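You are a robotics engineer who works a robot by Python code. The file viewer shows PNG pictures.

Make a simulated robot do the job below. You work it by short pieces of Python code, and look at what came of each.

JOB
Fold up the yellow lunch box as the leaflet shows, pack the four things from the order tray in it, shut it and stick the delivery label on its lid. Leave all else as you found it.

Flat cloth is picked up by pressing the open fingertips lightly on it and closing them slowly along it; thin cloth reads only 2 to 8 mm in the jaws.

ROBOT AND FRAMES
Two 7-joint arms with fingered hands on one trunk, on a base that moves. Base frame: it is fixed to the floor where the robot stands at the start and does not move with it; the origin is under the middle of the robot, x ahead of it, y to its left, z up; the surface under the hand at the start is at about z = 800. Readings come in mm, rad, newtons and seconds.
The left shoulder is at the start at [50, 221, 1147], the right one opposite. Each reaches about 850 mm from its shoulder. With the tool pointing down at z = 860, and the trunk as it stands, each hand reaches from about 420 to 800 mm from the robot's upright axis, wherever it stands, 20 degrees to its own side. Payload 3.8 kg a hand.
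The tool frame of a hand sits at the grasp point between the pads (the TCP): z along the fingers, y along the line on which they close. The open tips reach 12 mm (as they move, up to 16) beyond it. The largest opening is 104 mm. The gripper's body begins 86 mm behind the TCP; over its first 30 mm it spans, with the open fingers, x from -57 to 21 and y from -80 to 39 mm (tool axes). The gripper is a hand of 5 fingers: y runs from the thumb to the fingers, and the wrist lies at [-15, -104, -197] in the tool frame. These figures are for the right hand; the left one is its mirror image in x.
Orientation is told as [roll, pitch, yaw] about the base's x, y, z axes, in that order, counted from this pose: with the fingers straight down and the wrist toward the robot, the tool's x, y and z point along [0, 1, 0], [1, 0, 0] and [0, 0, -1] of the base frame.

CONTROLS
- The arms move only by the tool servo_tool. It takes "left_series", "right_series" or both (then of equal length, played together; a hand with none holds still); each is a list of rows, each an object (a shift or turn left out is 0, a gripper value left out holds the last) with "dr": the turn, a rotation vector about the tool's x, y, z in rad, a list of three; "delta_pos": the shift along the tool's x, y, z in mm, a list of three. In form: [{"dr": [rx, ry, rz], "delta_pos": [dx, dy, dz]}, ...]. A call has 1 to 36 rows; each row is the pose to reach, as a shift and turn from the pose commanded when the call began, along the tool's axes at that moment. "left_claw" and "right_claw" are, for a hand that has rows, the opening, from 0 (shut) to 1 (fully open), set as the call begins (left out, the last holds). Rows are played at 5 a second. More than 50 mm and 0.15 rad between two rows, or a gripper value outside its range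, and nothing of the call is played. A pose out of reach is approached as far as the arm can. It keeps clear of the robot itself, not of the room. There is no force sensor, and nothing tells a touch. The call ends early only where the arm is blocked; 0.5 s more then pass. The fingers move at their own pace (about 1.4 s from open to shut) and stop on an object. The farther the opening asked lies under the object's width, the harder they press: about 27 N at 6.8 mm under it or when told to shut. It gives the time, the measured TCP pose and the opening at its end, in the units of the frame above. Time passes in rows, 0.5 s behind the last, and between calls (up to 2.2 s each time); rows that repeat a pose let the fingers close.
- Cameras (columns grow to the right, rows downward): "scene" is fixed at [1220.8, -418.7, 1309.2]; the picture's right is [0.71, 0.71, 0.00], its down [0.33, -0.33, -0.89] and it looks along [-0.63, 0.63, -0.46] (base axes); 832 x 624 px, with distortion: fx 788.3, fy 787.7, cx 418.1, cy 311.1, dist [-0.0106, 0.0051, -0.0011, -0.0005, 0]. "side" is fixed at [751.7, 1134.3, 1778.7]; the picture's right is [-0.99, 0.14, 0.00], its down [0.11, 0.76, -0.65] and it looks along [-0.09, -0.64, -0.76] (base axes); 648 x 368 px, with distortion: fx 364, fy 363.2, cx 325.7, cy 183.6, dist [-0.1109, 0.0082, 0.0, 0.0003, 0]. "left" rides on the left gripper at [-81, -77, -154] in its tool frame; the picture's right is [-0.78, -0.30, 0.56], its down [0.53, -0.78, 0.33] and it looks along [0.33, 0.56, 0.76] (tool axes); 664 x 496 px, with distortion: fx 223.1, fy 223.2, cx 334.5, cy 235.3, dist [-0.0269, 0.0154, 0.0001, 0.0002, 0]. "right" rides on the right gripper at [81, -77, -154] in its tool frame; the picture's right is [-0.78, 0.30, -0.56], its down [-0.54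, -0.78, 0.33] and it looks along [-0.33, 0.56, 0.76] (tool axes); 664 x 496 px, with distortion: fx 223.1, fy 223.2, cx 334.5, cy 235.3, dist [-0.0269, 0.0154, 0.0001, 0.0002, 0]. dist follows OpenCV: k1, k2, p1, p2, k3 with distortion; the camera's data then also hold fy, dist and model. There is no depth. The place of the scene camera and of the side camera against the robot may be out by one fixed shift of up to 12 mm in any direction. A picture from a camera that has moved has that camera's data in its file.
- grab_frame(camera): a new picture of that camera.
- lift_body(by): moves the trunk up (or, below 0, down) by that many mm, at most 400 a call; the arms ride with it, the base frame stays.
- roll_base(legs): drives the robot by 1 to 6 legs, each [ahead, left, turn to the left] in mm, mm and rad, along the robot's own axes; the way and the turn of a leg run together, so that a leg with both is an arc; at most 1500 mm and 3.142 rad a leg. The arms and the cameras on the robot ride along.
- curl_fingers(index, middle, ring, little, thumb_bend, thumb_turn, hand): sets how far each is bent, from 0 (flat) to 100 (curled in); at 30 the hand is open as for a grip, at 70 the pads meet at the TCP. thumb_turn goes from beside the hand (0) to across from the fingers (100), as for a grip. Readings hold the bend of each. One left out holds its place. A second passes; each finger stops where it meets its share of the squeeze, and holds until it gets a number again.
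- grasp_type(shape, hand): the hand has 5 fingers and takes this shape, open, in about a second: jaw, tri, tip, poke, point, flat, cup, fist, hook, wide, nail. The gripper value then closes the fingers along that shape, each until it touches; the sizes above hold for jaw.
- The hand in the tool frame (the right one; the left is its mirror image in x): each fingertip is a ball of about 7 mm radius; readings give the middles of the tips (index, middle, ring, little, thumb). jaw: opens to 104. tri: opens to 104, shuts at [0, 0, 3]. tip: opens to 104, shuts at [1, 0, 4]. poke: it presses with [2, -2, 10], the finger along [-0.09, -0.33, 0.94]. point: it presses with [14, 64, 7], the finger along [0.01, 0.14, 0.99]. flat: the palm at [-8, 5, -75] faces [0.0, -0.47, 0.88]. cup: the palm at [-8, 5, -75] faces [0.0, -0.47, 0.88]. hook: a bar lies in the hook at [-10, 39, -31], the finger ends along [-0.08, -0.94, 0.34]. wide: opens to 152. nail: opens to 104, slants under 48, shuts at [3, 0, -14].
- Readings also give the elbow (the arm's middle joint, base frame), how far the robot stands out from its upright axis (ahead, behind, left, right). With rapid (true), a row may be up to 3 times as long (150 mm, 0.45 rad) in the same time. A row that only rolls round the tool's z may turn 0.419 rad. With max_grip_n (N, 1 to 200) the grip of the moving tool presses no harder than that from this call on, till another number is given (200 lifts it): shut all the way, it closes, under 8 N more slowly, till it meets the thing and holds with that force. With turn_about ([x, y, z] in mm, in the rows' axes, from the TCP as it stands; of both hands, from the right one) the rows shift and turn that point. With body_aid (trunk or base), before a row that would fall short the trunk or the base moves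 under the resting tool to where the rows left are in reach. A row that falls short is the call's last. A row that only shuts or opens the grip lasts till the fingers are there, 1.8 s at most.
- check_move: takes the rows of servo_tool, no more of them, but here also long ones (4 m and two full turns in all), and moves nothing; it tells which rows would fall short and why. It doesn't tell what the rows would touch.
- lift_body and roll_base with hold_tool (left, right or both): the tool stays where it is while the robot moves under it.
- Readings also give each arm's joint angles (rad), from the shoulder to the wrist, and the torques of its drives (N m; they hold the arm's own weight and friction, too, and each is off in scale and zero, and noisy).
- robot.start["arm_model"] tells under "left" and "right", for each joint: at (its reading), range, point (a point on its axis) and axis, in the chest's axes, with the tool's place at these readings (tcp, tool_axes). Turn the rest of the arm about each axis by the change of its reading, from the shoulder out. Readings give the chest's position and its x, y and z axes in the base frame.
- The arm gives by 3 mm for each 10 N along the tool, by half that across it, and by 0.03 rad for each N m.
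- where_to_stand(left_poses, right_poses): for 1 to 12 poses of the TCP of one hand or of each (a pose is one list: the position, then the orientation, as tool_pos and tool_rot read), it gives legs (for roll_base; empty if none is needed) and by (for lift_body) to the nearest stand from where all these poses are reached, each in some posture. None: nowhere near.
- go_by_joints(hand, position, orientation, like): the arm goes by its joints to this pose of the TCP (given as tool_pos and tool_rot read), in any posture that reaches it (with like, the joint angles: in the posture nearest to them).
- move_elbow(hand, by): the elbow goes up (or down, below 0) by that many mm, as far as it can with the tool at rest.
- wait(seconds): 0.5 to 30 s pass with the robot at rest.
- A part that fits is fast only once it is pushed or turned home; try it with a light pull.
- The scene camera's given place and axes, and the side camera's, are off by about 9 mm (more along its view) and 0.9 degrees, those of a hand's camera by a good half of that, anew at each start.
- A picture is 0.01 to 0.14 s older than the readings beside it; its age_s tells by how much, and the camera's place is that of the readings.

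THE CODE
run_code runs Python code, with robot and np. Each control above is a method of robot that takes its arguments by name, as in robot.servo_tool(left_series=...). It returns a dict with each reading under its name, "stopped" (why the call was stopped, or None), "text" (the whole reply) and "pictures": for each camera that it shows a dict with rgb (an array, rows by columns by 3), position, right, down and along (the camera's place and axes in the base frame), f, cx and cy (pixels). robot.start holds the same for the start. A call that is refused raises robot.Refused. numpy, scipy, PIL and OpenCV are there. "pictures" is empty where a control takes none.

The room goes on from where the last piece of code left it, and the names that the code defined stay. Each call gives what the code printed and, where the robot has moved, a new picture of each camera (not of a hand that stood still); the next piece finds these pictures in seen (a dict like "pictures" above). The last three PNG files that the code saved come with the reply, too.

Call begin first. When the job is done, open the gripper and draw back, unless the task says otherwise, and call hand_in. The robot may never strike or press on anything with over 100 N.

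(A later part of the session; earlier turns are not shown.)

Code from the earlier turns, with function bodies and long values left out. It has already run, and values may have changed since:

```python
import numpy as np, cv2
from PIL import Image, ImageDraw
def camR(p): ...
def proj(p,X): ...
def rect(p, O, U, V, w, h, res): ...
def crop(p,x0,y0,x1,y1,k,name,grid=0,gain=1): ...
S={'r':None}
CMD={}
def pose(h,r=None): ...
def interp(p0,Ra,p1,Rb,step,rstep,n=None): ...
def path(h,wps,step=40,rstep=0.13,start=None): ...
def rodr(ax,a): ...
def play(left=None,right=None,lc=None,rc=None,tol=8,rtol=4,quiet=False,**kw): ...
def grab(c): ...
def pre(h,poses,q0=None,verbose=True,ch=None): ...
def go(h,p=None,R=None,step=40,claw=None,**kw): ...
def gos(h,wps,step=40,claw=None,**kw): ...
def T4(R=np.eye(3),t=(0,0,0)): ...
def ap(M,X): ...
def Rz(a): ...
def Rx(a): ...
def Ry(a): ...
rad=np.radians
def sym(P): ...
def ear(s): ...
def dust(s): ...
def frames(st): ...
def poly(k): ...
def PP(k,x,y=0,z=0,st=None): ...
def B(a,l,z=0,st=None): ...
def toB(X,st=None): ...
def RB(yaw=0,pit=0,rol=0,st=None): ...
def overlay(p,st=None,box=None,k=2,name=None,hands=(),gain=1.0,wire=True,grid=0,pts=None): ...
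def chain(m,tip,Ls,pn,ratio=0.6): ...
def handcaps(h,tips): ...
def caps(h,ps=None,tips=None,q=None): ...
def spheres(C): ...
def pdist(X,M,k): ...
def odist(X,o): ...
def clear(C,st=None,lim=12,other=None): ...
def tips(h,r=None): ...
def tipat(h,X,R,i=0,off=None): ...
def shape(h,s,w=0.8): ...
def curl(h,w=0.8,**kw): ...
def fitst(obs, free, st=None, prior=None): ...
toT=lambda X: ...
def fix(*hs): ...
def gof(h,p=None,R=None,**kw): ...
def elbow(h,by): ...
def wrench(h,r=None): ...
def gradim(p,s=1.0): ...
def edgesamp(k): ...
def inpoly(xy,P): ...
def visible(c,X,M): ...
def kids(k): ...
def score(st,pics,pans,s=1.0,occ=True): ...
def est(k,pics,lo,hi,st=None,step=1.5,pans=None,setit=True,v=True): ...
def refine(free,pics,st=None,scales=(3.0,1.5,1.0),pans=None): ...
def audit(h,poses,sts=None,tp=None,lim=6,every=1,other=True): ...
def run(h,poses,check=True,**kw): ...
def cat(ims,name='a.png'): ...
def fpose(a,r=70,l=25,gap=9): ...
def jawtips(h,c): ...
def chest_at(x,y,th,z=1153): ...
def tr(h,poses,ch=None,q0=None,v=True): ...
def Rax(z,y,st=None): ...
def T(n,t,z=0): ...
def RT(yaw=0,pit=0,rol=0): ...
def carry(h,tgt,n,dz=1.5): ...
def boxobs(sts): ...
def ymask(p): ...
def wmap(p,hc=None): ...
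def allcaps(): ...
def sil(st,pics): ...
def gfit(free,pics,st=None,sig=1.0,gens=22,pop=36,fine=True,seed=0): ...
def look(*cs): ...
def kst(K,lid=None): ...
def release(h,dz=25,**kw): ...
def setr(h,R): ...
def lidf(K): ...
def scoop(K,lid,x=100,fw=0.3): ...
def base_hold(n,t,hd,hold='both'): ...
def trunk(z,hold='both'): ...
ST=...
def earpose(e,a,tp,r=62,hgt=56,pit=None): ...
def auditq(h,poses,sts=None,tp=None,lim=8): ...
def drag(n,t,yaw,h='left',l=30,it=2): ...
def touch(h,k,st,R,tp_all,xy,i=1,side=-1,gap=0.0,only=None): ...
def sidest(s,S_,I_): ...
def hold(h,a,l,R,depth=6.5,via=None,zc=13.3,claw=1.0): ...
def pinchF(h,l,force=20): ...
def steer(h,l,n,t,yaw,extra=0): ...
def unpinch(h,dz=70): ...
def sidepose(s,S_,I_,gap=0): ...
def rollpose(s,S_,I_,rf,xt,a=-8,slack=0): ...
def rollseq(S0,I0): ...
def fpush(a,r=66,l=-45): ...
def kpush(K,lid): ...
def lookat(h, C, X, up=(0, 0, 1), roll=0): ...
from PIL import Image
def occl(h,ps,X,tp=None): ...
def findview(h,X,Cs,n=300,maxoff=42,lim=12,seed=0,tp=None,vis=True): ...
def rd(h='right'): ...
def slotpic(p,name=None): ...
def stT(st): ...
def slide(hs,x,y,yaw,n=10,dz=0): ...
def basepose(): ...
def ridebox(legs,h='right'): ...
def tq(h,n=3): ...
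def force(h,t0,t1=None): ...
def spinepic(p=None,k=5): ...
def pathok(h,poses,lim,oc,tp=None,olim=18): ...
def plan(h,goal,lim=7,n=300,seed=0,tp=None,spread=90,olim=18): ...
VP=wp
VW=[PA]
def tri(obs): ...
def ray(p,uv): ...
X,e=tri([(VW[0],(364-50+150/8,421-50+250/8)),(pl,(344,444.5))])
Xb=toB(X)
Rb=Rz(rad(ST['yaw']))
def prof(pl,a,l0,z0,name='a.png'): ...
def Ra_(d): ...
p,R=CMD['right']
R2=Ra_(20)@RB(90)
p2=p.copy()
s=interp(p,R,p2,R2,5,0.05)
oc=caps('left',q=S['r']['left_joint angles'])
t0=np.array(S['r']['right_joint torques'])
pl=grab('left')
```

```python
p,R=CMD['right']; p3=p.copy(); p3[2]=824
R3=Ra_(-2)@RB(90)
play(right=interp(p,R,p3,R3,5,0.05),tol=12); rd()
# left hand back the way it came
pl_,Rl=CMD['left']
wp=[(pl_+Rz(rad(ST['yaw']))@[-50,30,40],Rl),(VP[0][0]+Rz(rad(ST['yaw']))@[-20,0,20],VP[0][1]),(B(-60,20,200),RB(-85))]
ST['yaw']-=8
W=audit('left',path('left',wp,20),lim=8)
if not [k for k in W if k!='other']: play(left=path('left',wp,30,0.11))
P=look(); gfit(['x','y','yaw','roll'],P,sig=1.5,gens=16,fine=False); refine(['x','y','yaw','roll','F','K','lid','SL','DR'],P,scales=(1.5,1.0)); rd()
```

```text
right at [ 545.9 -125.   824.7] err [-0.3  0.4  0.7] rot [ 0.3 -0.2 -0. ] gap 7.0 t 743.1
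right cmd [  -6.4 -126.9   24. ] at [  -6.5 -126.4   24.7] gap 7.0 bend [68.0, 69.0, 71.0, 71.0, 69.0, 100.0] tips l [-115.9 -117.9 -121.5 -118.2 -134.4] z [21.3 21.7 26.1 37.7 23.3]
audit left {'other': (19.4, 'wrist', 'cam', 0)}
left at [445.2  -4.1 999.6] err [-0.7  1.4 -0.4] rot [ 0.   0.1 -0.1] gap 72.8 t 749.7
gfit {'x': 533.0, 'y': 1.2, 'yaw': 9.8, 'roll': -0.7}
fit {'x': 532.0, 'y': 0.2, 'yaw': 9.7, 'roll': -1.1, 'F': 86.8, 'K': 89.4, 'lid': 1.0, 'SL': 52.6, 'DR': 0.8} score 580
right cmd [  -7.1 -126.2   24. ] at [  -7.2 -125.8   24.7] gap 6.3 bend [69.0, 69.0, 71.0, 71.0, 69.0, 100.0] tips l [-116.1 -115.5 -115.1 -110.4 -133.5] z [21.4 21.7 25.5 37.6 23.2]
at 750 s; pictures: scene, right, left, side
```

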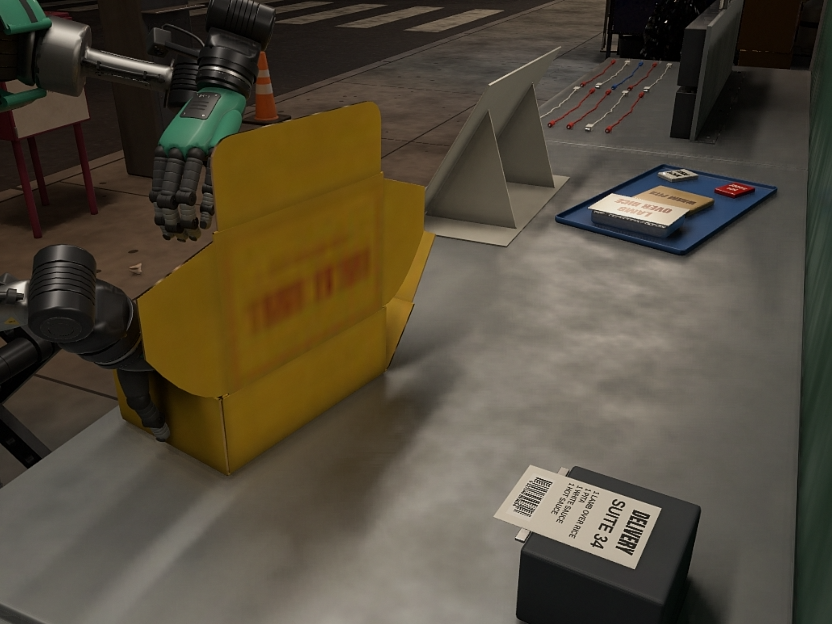

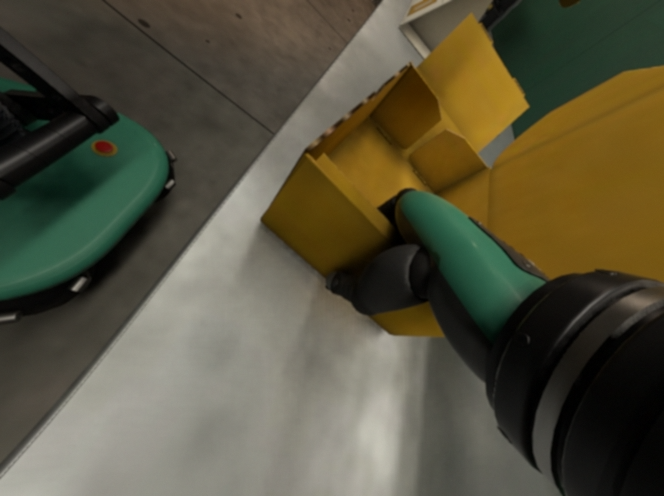

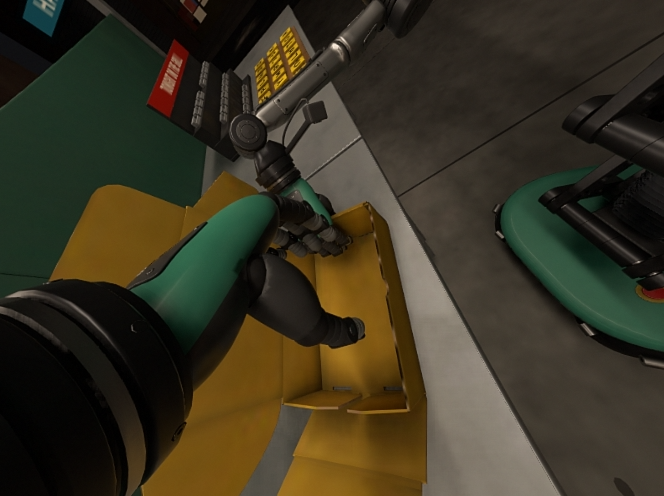

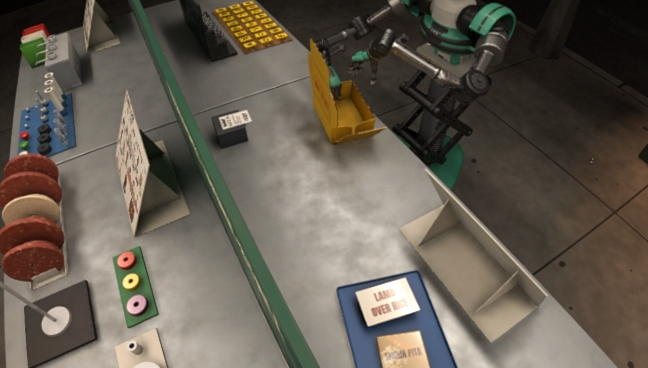

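```python
ST['roll']=0
p,R=CMD['right']; go('right',p-[0,0,1],Rz(0)@rodr(Rz(rad(ST['yaw']))@np.array([1.,0,0]),rad(1.5))@R,quiet=True)
c=T(470,-190,0); slide(['right'],c[0],c[1],23.0,n=8)
P=look(); gfit(['x','y','yaw'],P,sig=1.0,gens=12,fine=False); refine(['x','y','yaw','F','K','lid','SL','DR'],P,scales=(1.5,1.0)); rd()
hold('left',3,42,RB(-85),depth=9,claw=0.7,via=[(B(0,42,150),RB(-85))]) if False else None
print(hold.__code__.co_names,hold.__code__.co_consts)
```

```text
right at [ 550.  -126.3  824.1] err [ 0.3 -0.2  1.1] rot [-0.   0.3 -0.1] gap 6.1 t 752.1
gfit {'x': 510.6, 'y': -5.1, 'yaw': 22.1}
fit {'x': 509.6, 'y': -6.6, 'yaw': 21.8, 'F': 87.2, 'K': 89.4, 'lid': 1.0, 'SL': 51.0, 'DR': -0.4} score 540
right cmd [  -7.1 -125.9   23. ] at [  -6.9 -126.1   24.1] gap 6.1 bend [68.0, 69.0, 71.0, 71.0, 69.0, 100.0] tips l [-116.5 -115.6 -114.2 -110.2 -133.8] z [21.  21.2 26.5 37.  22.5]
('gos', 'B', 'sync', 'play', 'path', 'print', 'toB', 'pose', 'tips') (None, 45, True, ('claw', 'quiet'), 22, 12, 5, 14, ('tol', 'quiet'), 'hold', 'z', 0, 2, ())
at 752 s; pictures: scene, right, side
```

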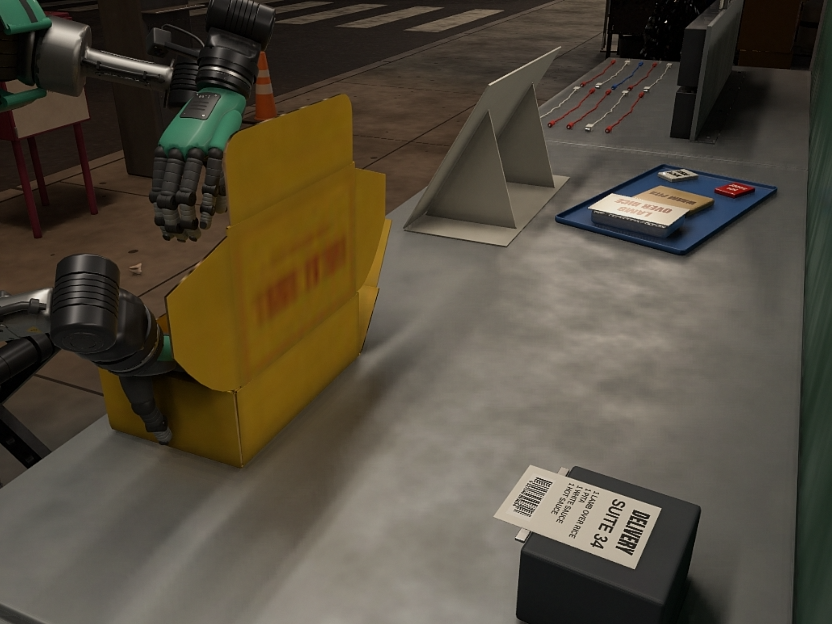

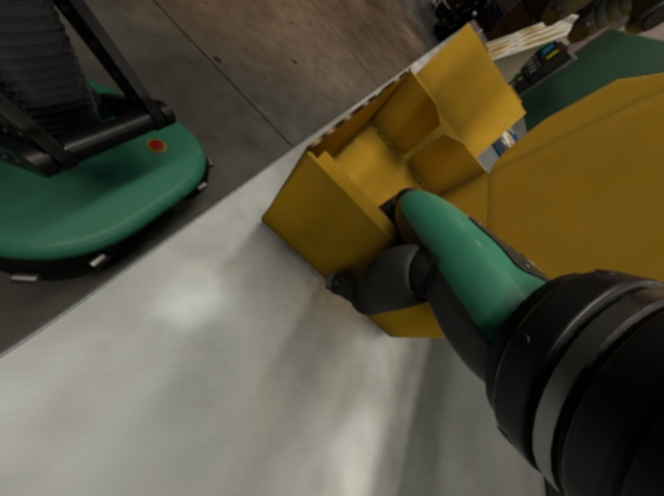

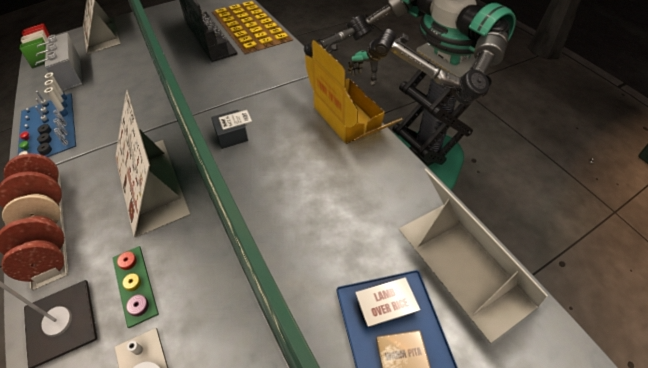

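```python
def Rl_(d): return rodr(Rz(rad(ST['yaw']))@np.array([0,1.,0]),rad(d))
wp=[(B(3,42,150),RB(-85))]
W=audit('left',path('left',wp+[(B(3,42,16),None)],20),lim=6)
run('left',wp); hold('left',3,42,RB(-85),depth=9,claw=0.7)
R2=Rl_(-30)@RB(95); p2=B(28,-125,45)
s=interp(*CMD['right'],p2,R2,8,0.07)
oc=caps('left',q=S['r']['left_joint angles'])
for dz in (0,10,20): print(clear(caps('right',(p2-[0,0,dz],R2)),None,6,oc))
pre('right',s)
play(right=[CMD['right']]*2+s,rc=0.16); rd()
play(right=[CMD['right']]*3,rc=0.0); rd()
```

```text
audit left {'base': (2.4, 'middle3', 11), 'table': (4.6, 'middle3', 11)}
left at [496.1  35.9 948.9] err [-0.7  2.4 -1.1] rot [-0.2  0.2 -0.2] gap 72.8 t 753.3
hold left z [ 5.8 39.3 13.3] [ 9.9 10.4 13.7 27.6  9.8]
{'KR': (-3.2, 'ring3'), 'SR': (-3.4, 'thumb3'), 'IR': (-3.4, 'ring3')}
{'KR': (-3.2, 'ring3'), 'SR': (-3.4, 'thumb3'), 'IR': (-3.4, 'ring3')}
{'KR': (-3.2, 'ring3'), 'SR': (-3.4, 'thumb3'), 'IR': (-3.4, 'ring3')}
right worst [0.0, 0.0, 2.0] q end [0.92, 0.73, -0.83, 1.64, 1.3, -1.01, -1.21]
right at [ 580.9 -112.3  845.7] err [-1.1 -0.   0.7] rot [-0.1  0.1 -0.1] gap 16.9 t 760.1
right cmd [  28. -125.   45.] at [  26.9 -124.6   45.7] gap 16.9 bend [64.0, 64.0, 65.0, 64.0, 64.0, 100.0] tips l [-110.1 -109.4 -108.6 -103.  -140.6] z [41.  47.5 59.  77.4 43.8]
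right at [ 582.5 -114.5  846.6] err [ 0.5 -2.2  1.6] rot [-0.4  0.   0.1] gap 8.2 t 761.9
right cmd [  28. -125.   45.] at [  27.6 -127.3   46.6] gap 8.2 bend [68.0, 68.0, 69.0, 70.0, 69.0, 100.0] tips l [-115.5 -115.1 -116.3 -113.  -134.5] z [42.3 49.1 59.5 78.8 45.5]
at 762 s; pictures: scene, right, left, side
```

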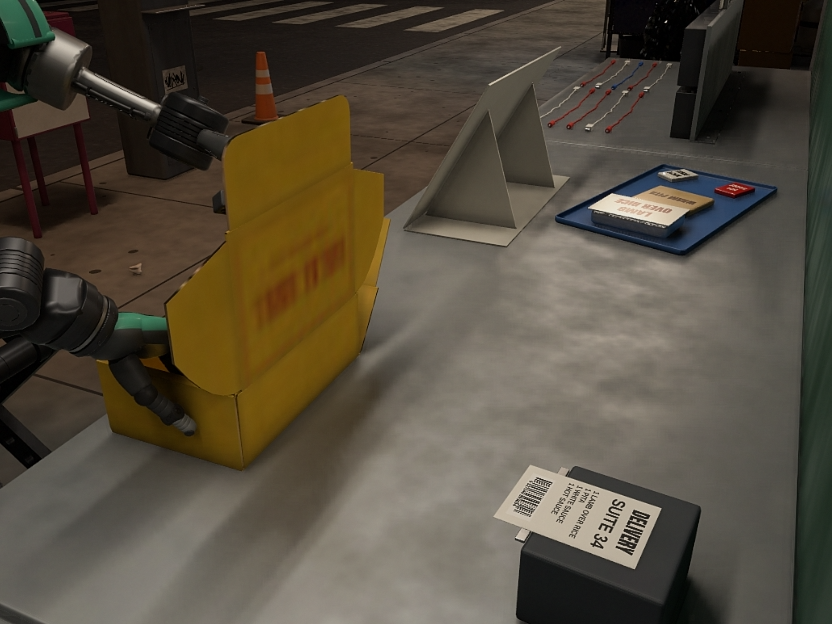

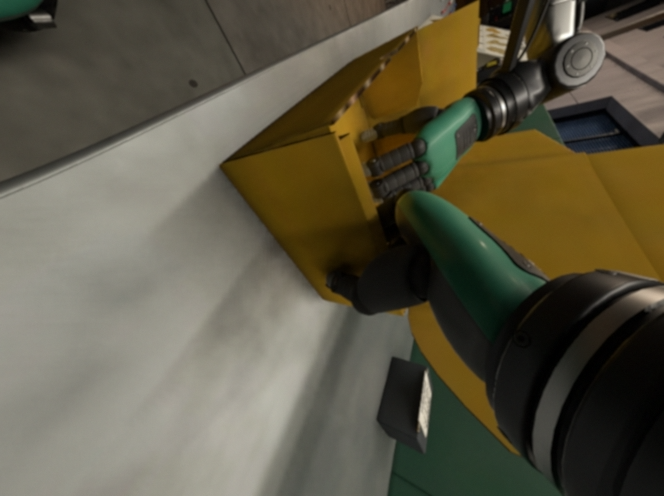

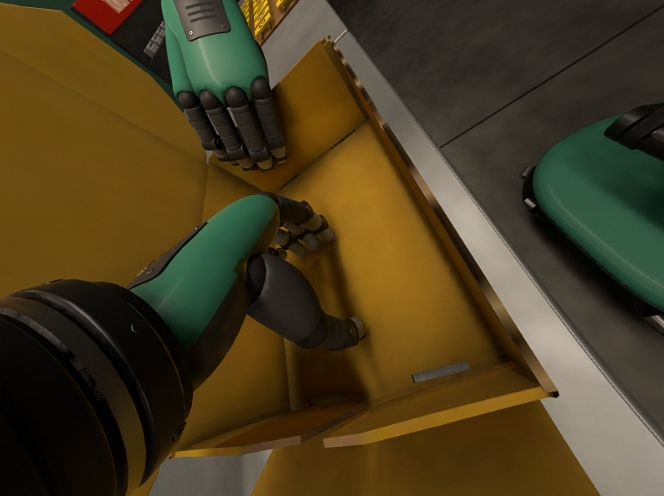

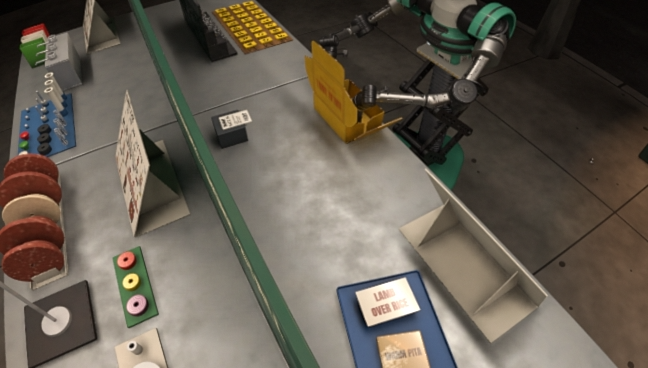

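```python
def endpic(c='right',s=-1,k=9,p=None):
    p=p or grab(c); uv=proj(p,B(-80,124*s,88)).astype(int)
    im=crop(p,uv[0]-22,uv[1]-22,uv[0]+22,uv[1]+22,k,None); return Image.fromarray((255*(np.array(im)/255.)**0.6).astype(np.uint8))
p2=B(28,-126.5,45)
t0=np.array(S['r']['right_joint torques']); ims=[endpic()]
for dz in (5,10,15,20,25,30):
    play(right=[(p2-[0,0,dz],R2)]*2,tol=22,quiet=True); rd(); f=force('right',t0); print('F',f)
    e=pose('right')[0][2]-CMD['right'][0][2]
    if e>3: ims.append(endpic())
    if e>9: break
cat(ims[:1]+ims[-3:])
```

```text
right cmd [  28.  -126.5   40. ] at [  27.1 -127.    43.8] gap 8.2 bend [68.0, 68.0, 69.0, 70.0, 69.0, 100.0] tips l [-115.3 -114.9 -116.2 -112.9 -134.3] z [39.5 46.4 56.9 76.1 42.6]
F [-0.9 -0.8 -7.3]
right cmd [  28.  -126.5   35. ] at [  27.1 -127.5   43.5] gap 8.2 bend [69.0, 68.0, 69.0, 70.0, 69.0, 100.0] tips l [-115.7 -116.6 -116.3 -113.4 -134.7] z [39.2 46.3 56.8 76.  42.3]
F [ -1.   -0.3 -14.6]
right cmd [  28.  -126.5   30. ] at [  27.1 -125.3   42.6] gap 8.9 bend [69.0, 68.0, 69.0, 70.0, 68.0, 100.0] tips l [-114.9 -114.4 -114.2 -111.4 -132.1] z [37.6 45.6 56.1 75.4 42.6]
F [ -3.   -0.3 -22. ]
at 764 s; pictures: scene, left, side, a.png
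```

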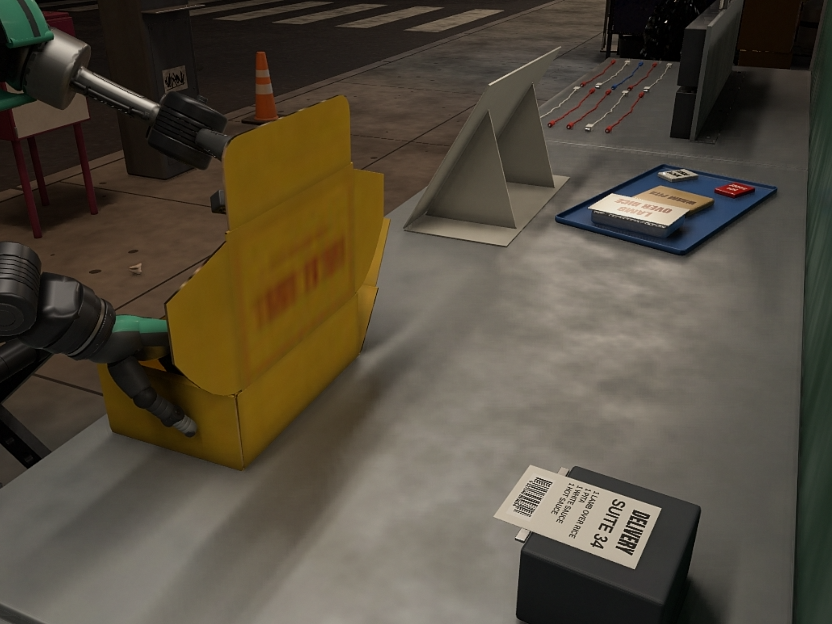

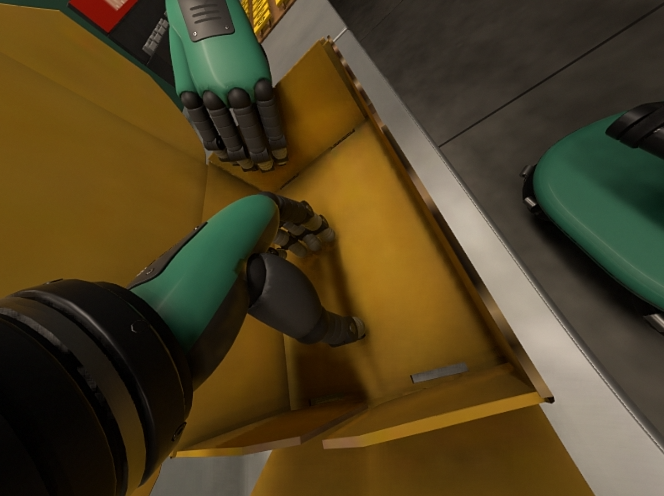

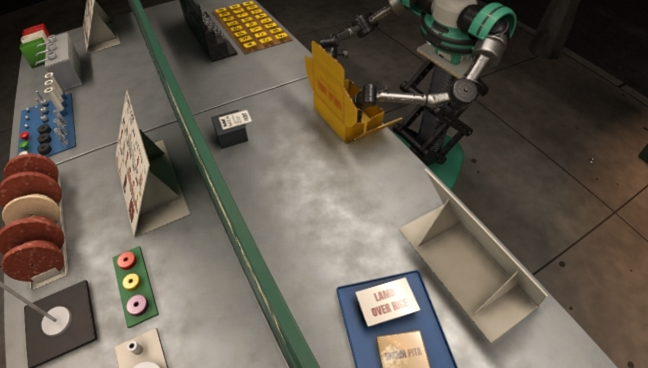

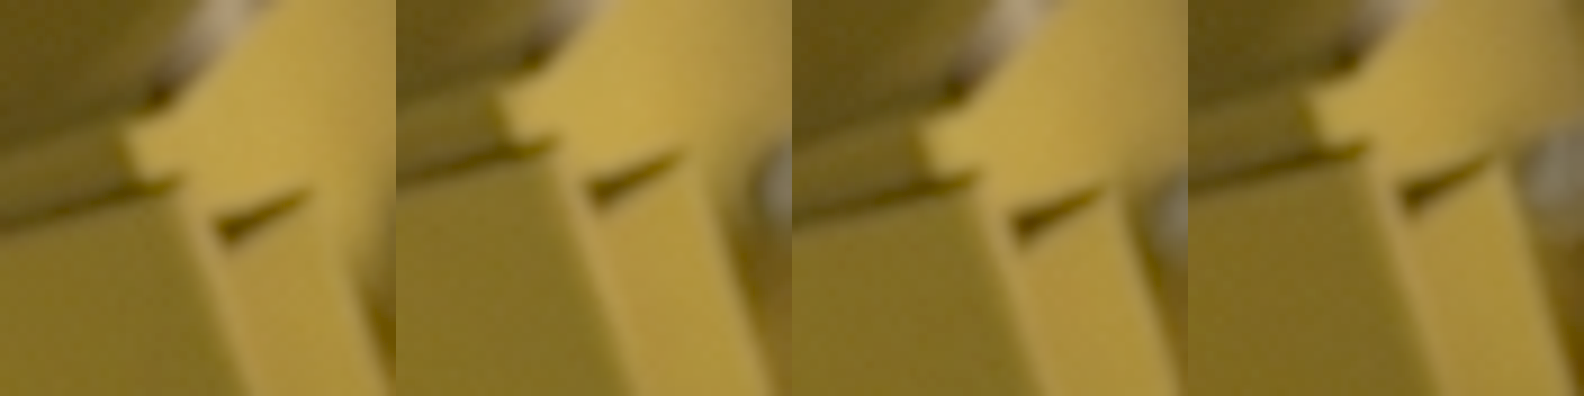

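```python
play(right=[(B(28,-126,43),R2)]*2,tol=22,quiet=True)
play(right=[(B(28,-126,43),R2)]*3,rc=0.16); t0=np.array(S['r']['right_joint torques'])
for z in (37,32,28,24,20,16):
    play(right=[(B(28,-126,z),R2)]*1,tol=22,quiet=True); rd(); f=force('right',t0); print('F',f)
    e=pose('right')[0][2]-CMD['right'][0][2]
    if e>4: break
P=look(); a=overlay(P[0],ST,[60,290,260,470],4,wire=False,gain=2.0); cat([a,endpic(p=P[3])])
```

```text
right at [ 582.6 -114.   843.4] err [ 0.2 -0.8  0.4] rot [-0.1  0.1  0. ] gap 20.0 t 766.4
right cmd [  28. -126.   37.] at [  27.4 -125.3   38.5] gap 19.4 bend [65.0, 66.0, 66.0, 67.0, 64.0, 100.0] tips l [-110.8 -110.4 -109.6 -108.4 -136.4] z [32.8 40.3 51.1 70.3 38. ]
F [-2.6 -0.  -0.3]
right cmd [  28. -126.   32.] at [  27.7 -126.6   32.8] gap 15.4 bend [63.0, 64.0, 64.0, 64.0, 64.0, 100.0] tips l [-110.7 -110.6 -109.1 -105.  -140.7] z [26.2 34.2 44.5 64.3 30.9]
F [-3.1  0.8 -0.3]
right cmd [  28. -126.   28.] at [  27.2 -125.8   29.8] gap 14.4 bend [63.0, 63.0, 64.0, 64.0, 64.0, 100.0] tips l [-110.5 -109.8 -108.3 -104.1 -142.1] z [21.5 31.2 41.5 61.3 27.6]
F [-0.6  1.6 -1.2]
right cmd [  28. -126.   24.] at [  28.2 -124.2   28.4] gap 15.4 bend [64.0, 63.0, 64.0, 64.0, 64.0, 100.0] tips l [-110.5 -108.1 -106.7 -102.6 -140.4] z [21.7 29.7 40.1 59.9 26.2]
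F [-0.1  0.8 -4.1]
at 769 s; pictures: scene, right, left, side, a.png
```

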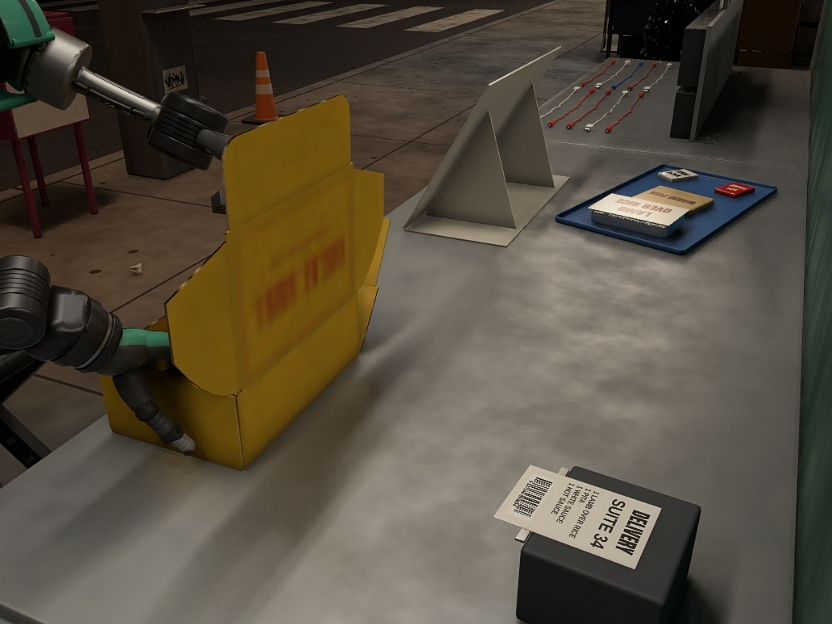

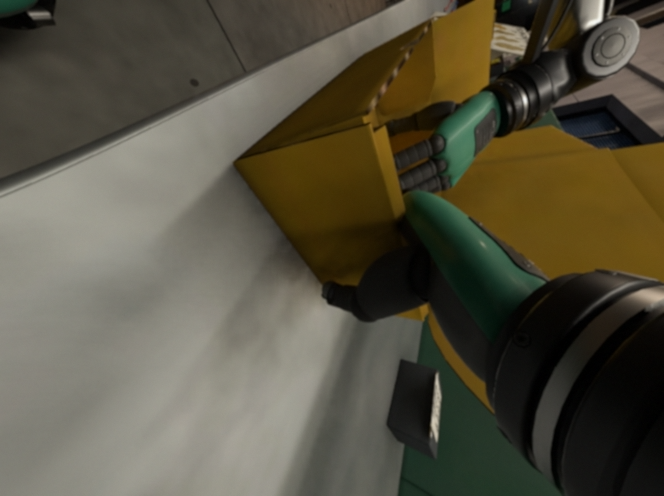

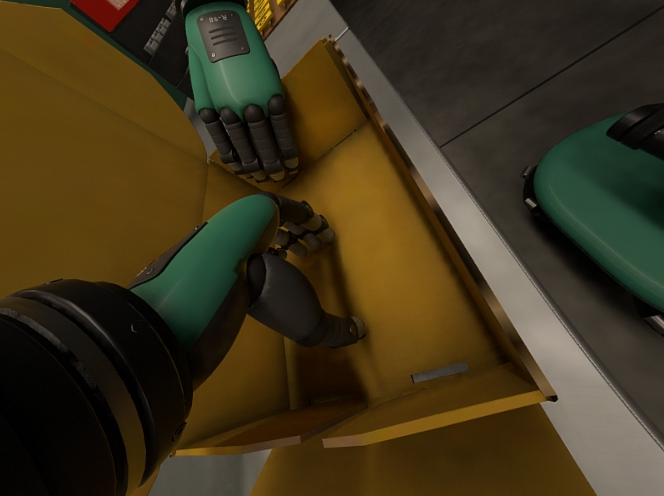

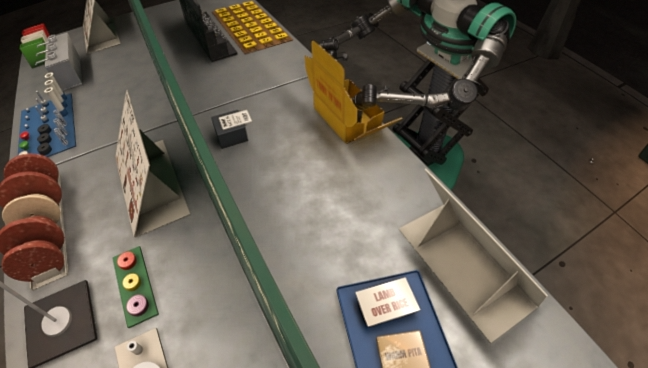

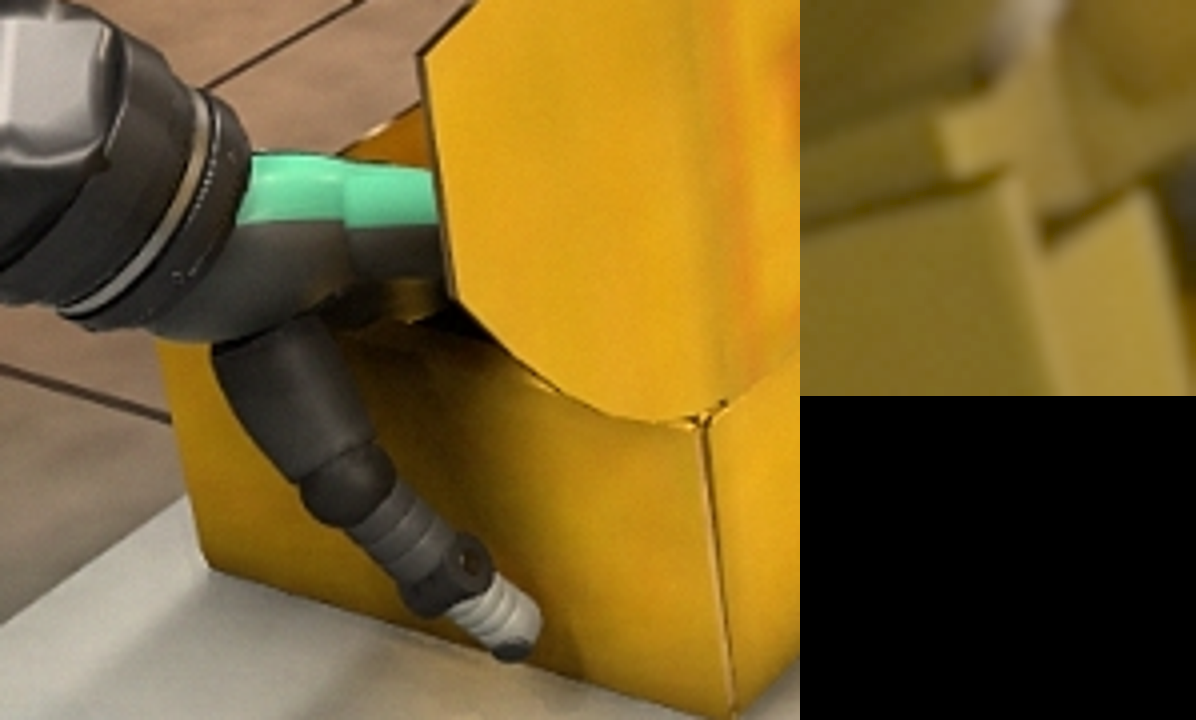

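```python
def slot2(p=None,s=-1):
    p=p or grab('left' if s<0 else 'right'); Rb=Rz(rad(ST['yaw']))
    im=rect(p,B(-15,s*108,2.6),Rb@[-1,0,0],Rb@[0,s,0],60,30,0.15); return Image.fromarray((255*(im/255.)**0.6).astype(np.uint8))
def stack(rows,name='a.png'):
    W=max(sum(i.width for i in r) for r in rows); H=sum(max(i.height for i in r) for r in rows); o=Image.new('RGB',(W,H)); y=0
    for r in rows:
        x=0
        for i in r: o.paste(i,(x,y)); x+=i.width
        y+=max(i.height for i in r)
    o.save(name)
play(right=[(B(28,-126,26),R2)]*5,rc=0.0,max_grip_n=10,tol=22); rd()
A=[endpic()];Bs=[slot2()]
for z in (18,10,4):
    play(right=[(B(28,-126,z+4),R2),(B(28,-126,z),R2)],tol=30,rtol=8,quiet=True); rd(); f=force('right',t0); print('F',f)
    A.append(endpic()); Bs.append(slot2())
    if np.linalg.norm(f)>45: break
stack([A,Bs])
```

```text
right at [ 581.9 -111.3  828.5] err [-0.5  1.9  2.5] rot [-0.1  0.  -0.1] gap 5.9 t 770.6
right cmd [  28. -126.   26.] at [  28.2 -124.1   28.5] gap 5.9 bend [68.0, 68.0, 69.0, 71.0, 69.0, 100.0] tips l [-114.1 -113.9 -113.4 -113.7 -133.2] z [22.6 29.7 40.7 60.  25.8]
right cmd [  28. -126.   18.] at [  28.9 -125.2   26.8] gap 5.7 bend [68.0, 68.0, 69.0, 71.0, 69.0, 100.0] tips l [-115.2 -115.1 -114.6 -115.  -134. ] z [20.9 27.9 39.  58.3 24.2]
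F [ -4.7  -0.5 -12.7]
right cmd [  28. -126.   10.] at [  28.1 -124.3   25.2] gap 5.8 bend [69.0, 68.0, 69.0, 71.0, 69.0, 100.0] tips l [-114.3 -114.2 -113.8 -114.2 -134.6] z [19.3 26.4 37.5 56.7 22.7]
F [ -1.9   0.9 -24.2]
right cmd [  28. -126.    4.] at [  28.7 -124.7   24.5] gap 6.0 bend [69.0, 68.0, 69.0, 71.0, 68.0, 100.0] tips l [-115.  -114.6 -114.3 -114.7 -134.1] z [19.2 25.7 36.7 56.  23. ]
F [ -0.4   1.9 -31.3]
at 774 s; pictures: scene, right, side, a.png
```

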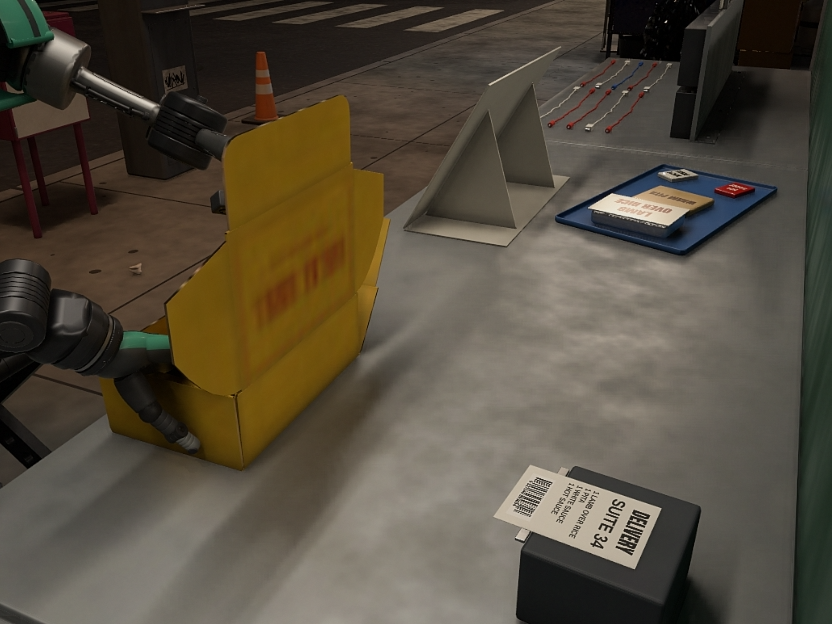

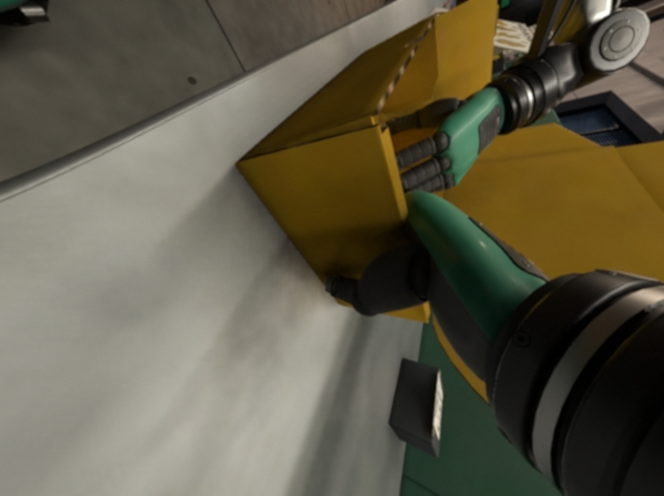

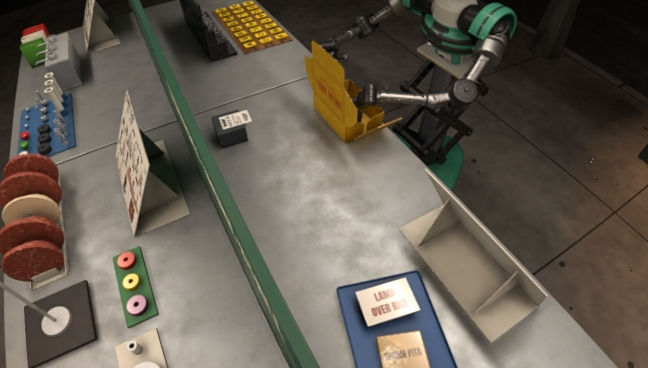

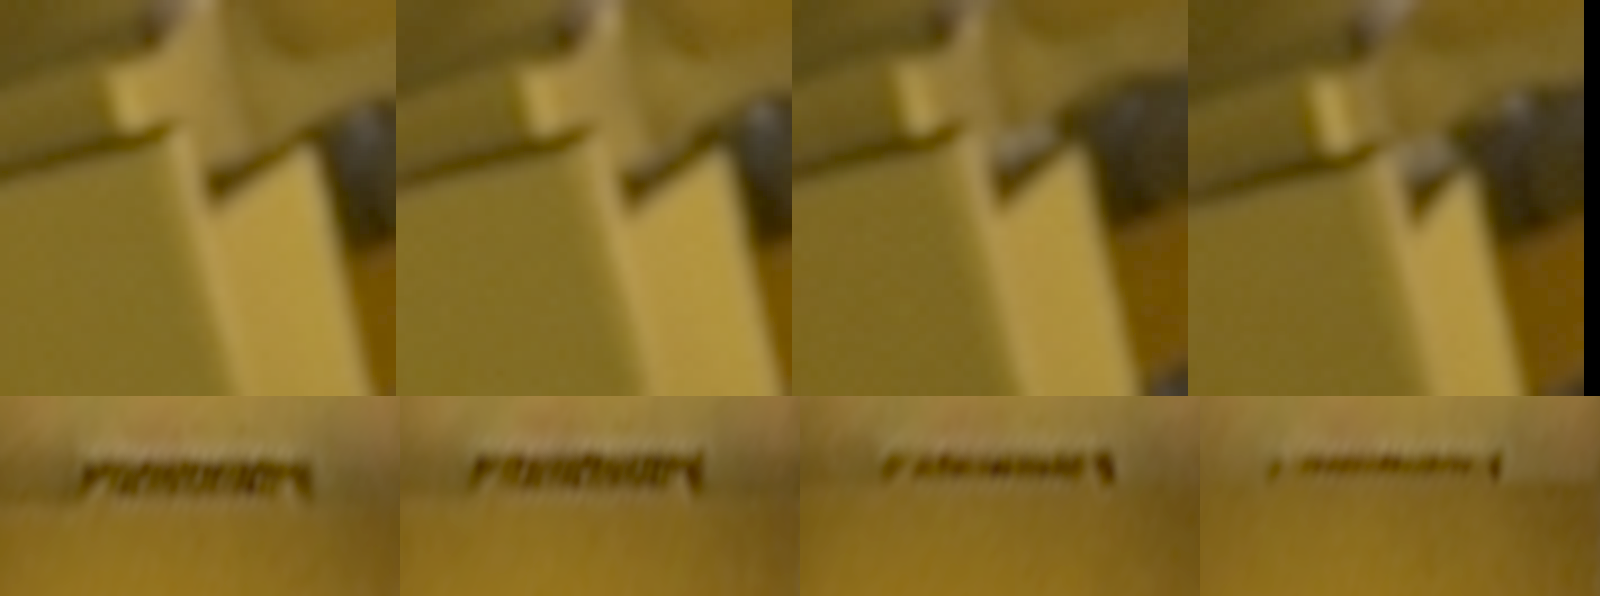

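```python
A=[];Bs=[]
for z in (-2,):
    play(right=[(B(28,-126,z+3),R2),(B(28,-126,z),R2),(B(28,-126,z),R2)],tol=35,rtol=8,quiet=True); rd(); f=force('right',t0); print('F',f)
    A.append(endpic()); Bs.append(slot2())
play(right=[(B(28,-126,z),R2) for z in (4,10,16,22,26)],tol=35,rtol=8,quiet=True); rd(); A.append(endpic()); Bs.append(slot2())
play(right=[(B(28,-126,z),R2) for z in (26,26,26,30,34)],rc=0.3,quiet=True); rd(); A.append(endpic()); Bs.append(slot2())
stack([A,Bs])
```

```text
right cmd [  28. -126.   -2.] at [  27.6 -123.3   21.6] gap 6.0 bend [70.0, 69.0, 70.0, 71.0, 68.0, 100.0] tips l [-113.6 -113.2 -114.6 -113.4 -134.5] z [16.3 22.7 33.4 52.8 19.9]
F [ -0.9   2.3 -37.7]
right cmd [  28. -126.   26.] at [  28.1 -125.5   23.4] gap 5.2 bend [68.0, 67.0, 69.0, 71.0, 69.0, 100.0] tips l [-114.7 -116.  -115.1 -115.  -135. ] z [17.9 23.5 36.2 54.6 21.7]
right cmd [  28. -126.   34.] at [  28.4 -125.1   34.8] gap 30.7 bend [58.0, 58.0, 59.0, 58.0, 59.0, 100.0] tips l [-102.6 -101.5 -100.3  -96.5 -148.8] z [28.2 35.8 47.  65.1 33.8]
at 779 s; pictures: scene, right, side, a.png
```

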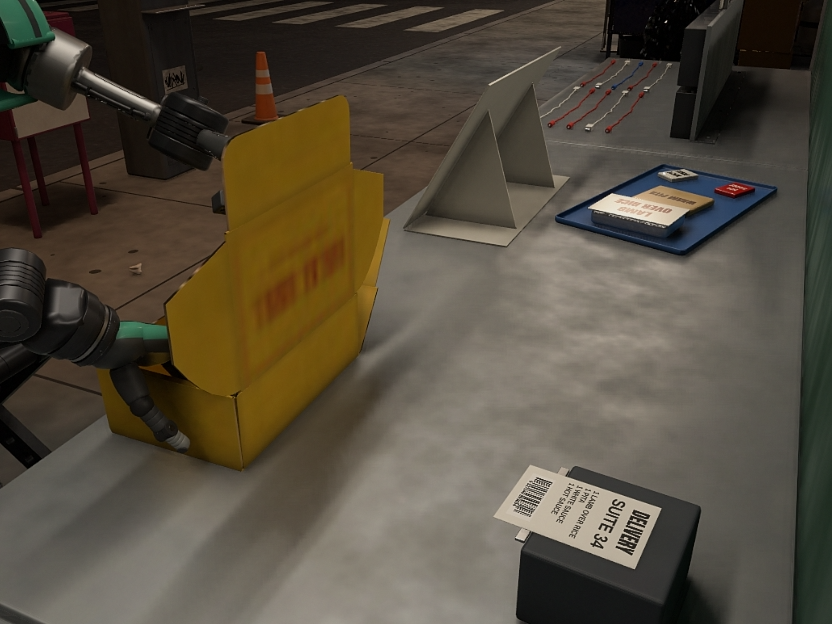

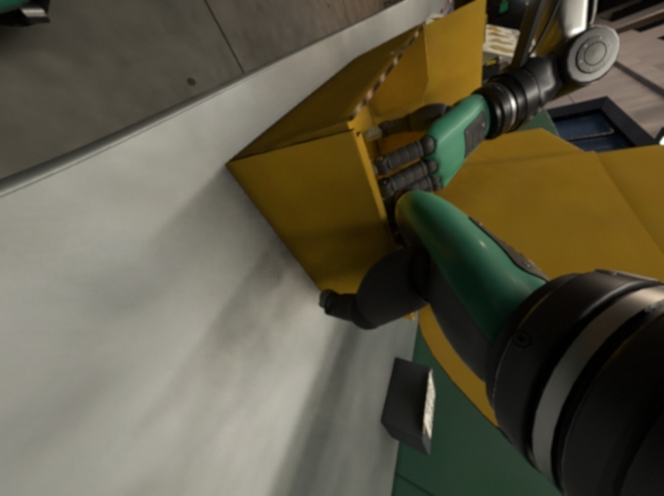

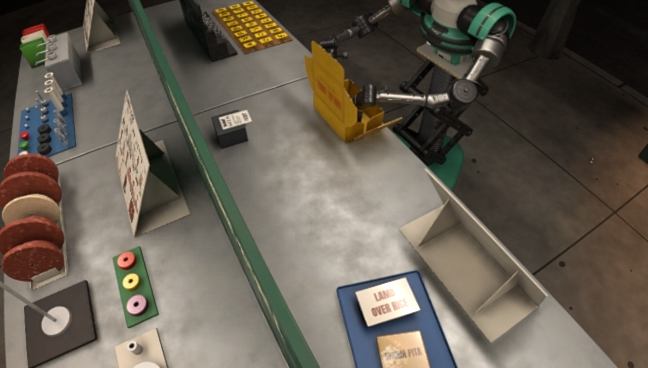

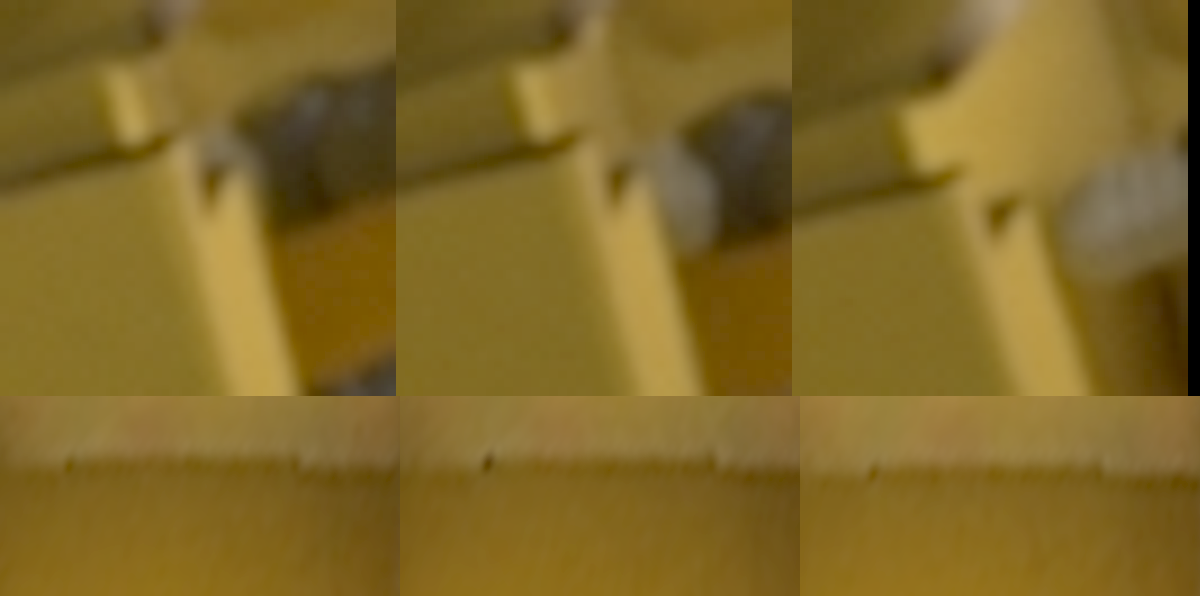

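```python
play(right=[CMD['right']]*2+path('right',[(B(5,-126,75),R2),(B(-20,-128,130),R2),(B(-20,-135,150),RB(85))],25),rc=0.55,max_grip_n=200)
P=look(); refine(['x','y','yaw','F','K','lid','SL','IL','SR','DR','DL','FL','KL'],P,scales=(2.0,1.0))
```

```text
right at [ 541.3 -136.9  949.7] err [ 0.1  2.5 -0.3] rot [0.2 0.1 0.3] gap 56.7 t 783.0
fit {'x': 509.6, 'y': -7.1, 'yaw': 21.6, 'F': 87.2, 'K': 87.9, 'lid': 0.6, 'SL': 50.2, 'IL': -0.6, 'SR': 93.6, 'DR': 4.8, 'DL': 0.0, 'FL': 85.7, 'KL': 84.6} score 625
at 783 s; pictures: scene, right, left, side
```

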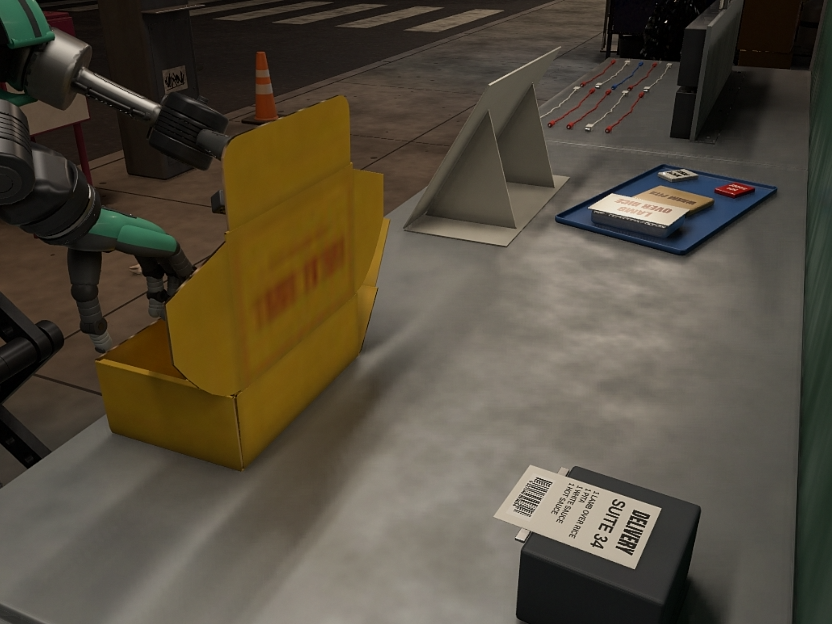

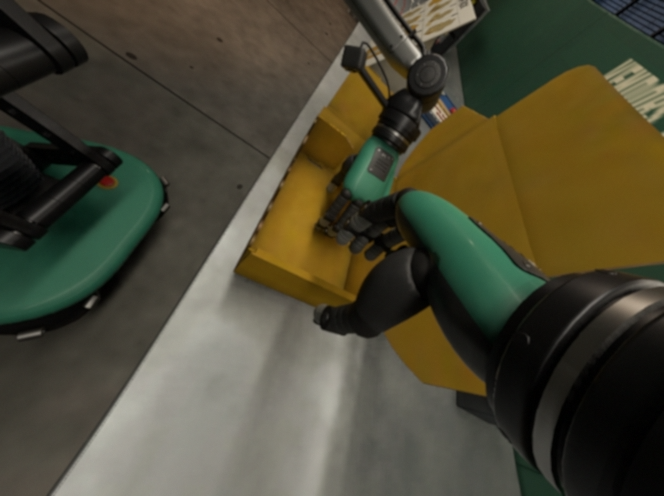

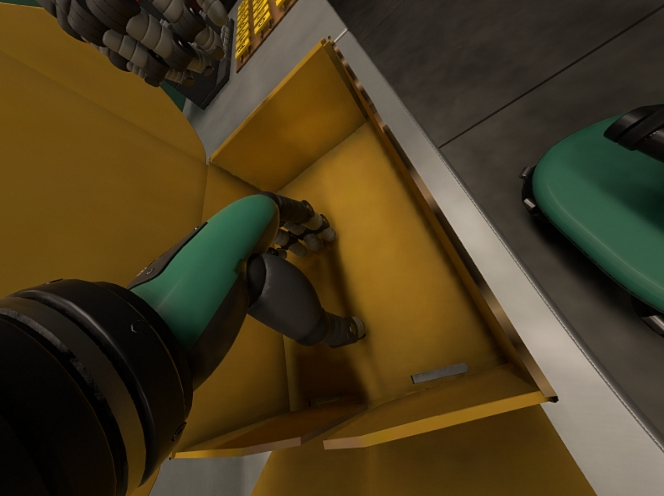

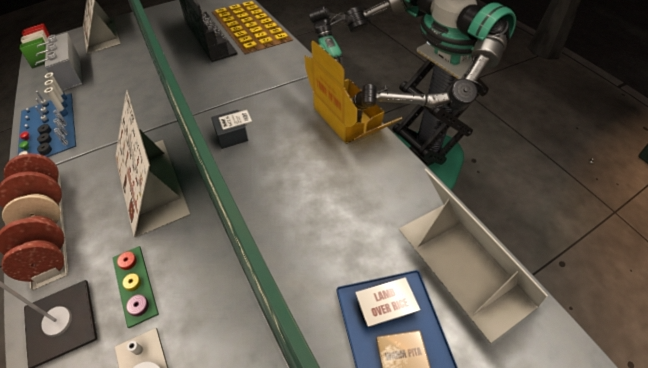

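```python
ST['SR']=90
release('left',dz=40); gos('left',[(B(0,42,140),None),(B(-30,70,230),None)],quiet=True)
wp=[(B(3,-42,150),RB(85))]
W=audit('right',path('right',wp+[(B(3,-42,16),None)],20),lim=6,tp=jawtips('right',0.7))
run('right',wp,rc=0.7); hold('right',3,-42,RB(85),depth=9,claw=0.7)
shape('left','flat')
seq=[(50,0),(60,0),(70,0),(80,0),(90,0),(91,10),(91,25),(91,40),(91,55),(91,70),(91,85),(91,100),(91,112),(91,122)]
PS=[sidepose('L',*x) for x in seq]
for x,ps in zip(seq,PS): print(x,toB(ps[0]),clear(caps('left',ps),sidest('L',*x),5,caps('right')))
st0=sidepose('L',50,0,gap=25); print(toB(st0[0]))
pre('left',path('left',[st0]+PS))
```

```text
audit right {'other': (13.2, 'palm', 'middle2', 4), 'base': (2.5, 'middle3', 11), 'table': (4.7, 'middle3', 11)}
right at [527.3 -43.5 952.2] err [-0.6  1.5  2.2] rot [ 0.   0.1 -0. ] gap 72.8 t 788.4
hold right z [  2.8 -40.5  15.3] [11.1 12.7 15.3 29.8 12.8]
(50, 0) [-88.4 282.5  27.2] {'IL': (0.1, 'index3')}
(60, 0) [-76.7 271.6  47.9] {'IL': (0.4, 'index3')}
(70, 0) [-63.3 258.5  63.9] {'IL': (1.1, 'middle3')}
(80, 0) [-48.3 242.4  75.9] {'IL': (1.2, 'middle3')}
(90, 0) [-43.3 220.5  83.8] {'IL': (1.3, 'middle3')}
(91, 10) [-42.7 210.3  90.6] {'IL': (1.3, 'middle3')}
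(91, 25) [-41.8 196.5  96.2] {'IL': (1.4, 'middle3')}
(91, 40) [-40.8 181.9  96.9] {'IL': (1.4, 'middle3')}
(91, 55) [-39.7 171.4  90.2] {'IL': (1.3, 'middle3')}
(91, 70) [-38.5 163.9  80.6] {'IL': (1.2, 'middle3')}
(91, 85) [-37.2 160.   69.2] {'IL': (1.0, 'middle3')}
(91, 100) [-35.9 160.5  57.8] {'IL': (0.8, 'middle3')}
(91, 112) [-35.3 166.   60.3] {'IL': (0.7, 'ring3')}
(91, 122) [-35.4 170.7  63.1] {'IL': (-0.1, 'ring3')}
[-88.4 301.7  11.2]
left worst [0.0, 0.0, 7.0] q end [1.16, 0.73, -0.96, 1.45, 1.55, -1.44, -0.97]
at 793 s; pictures: scene, right, left, side
```

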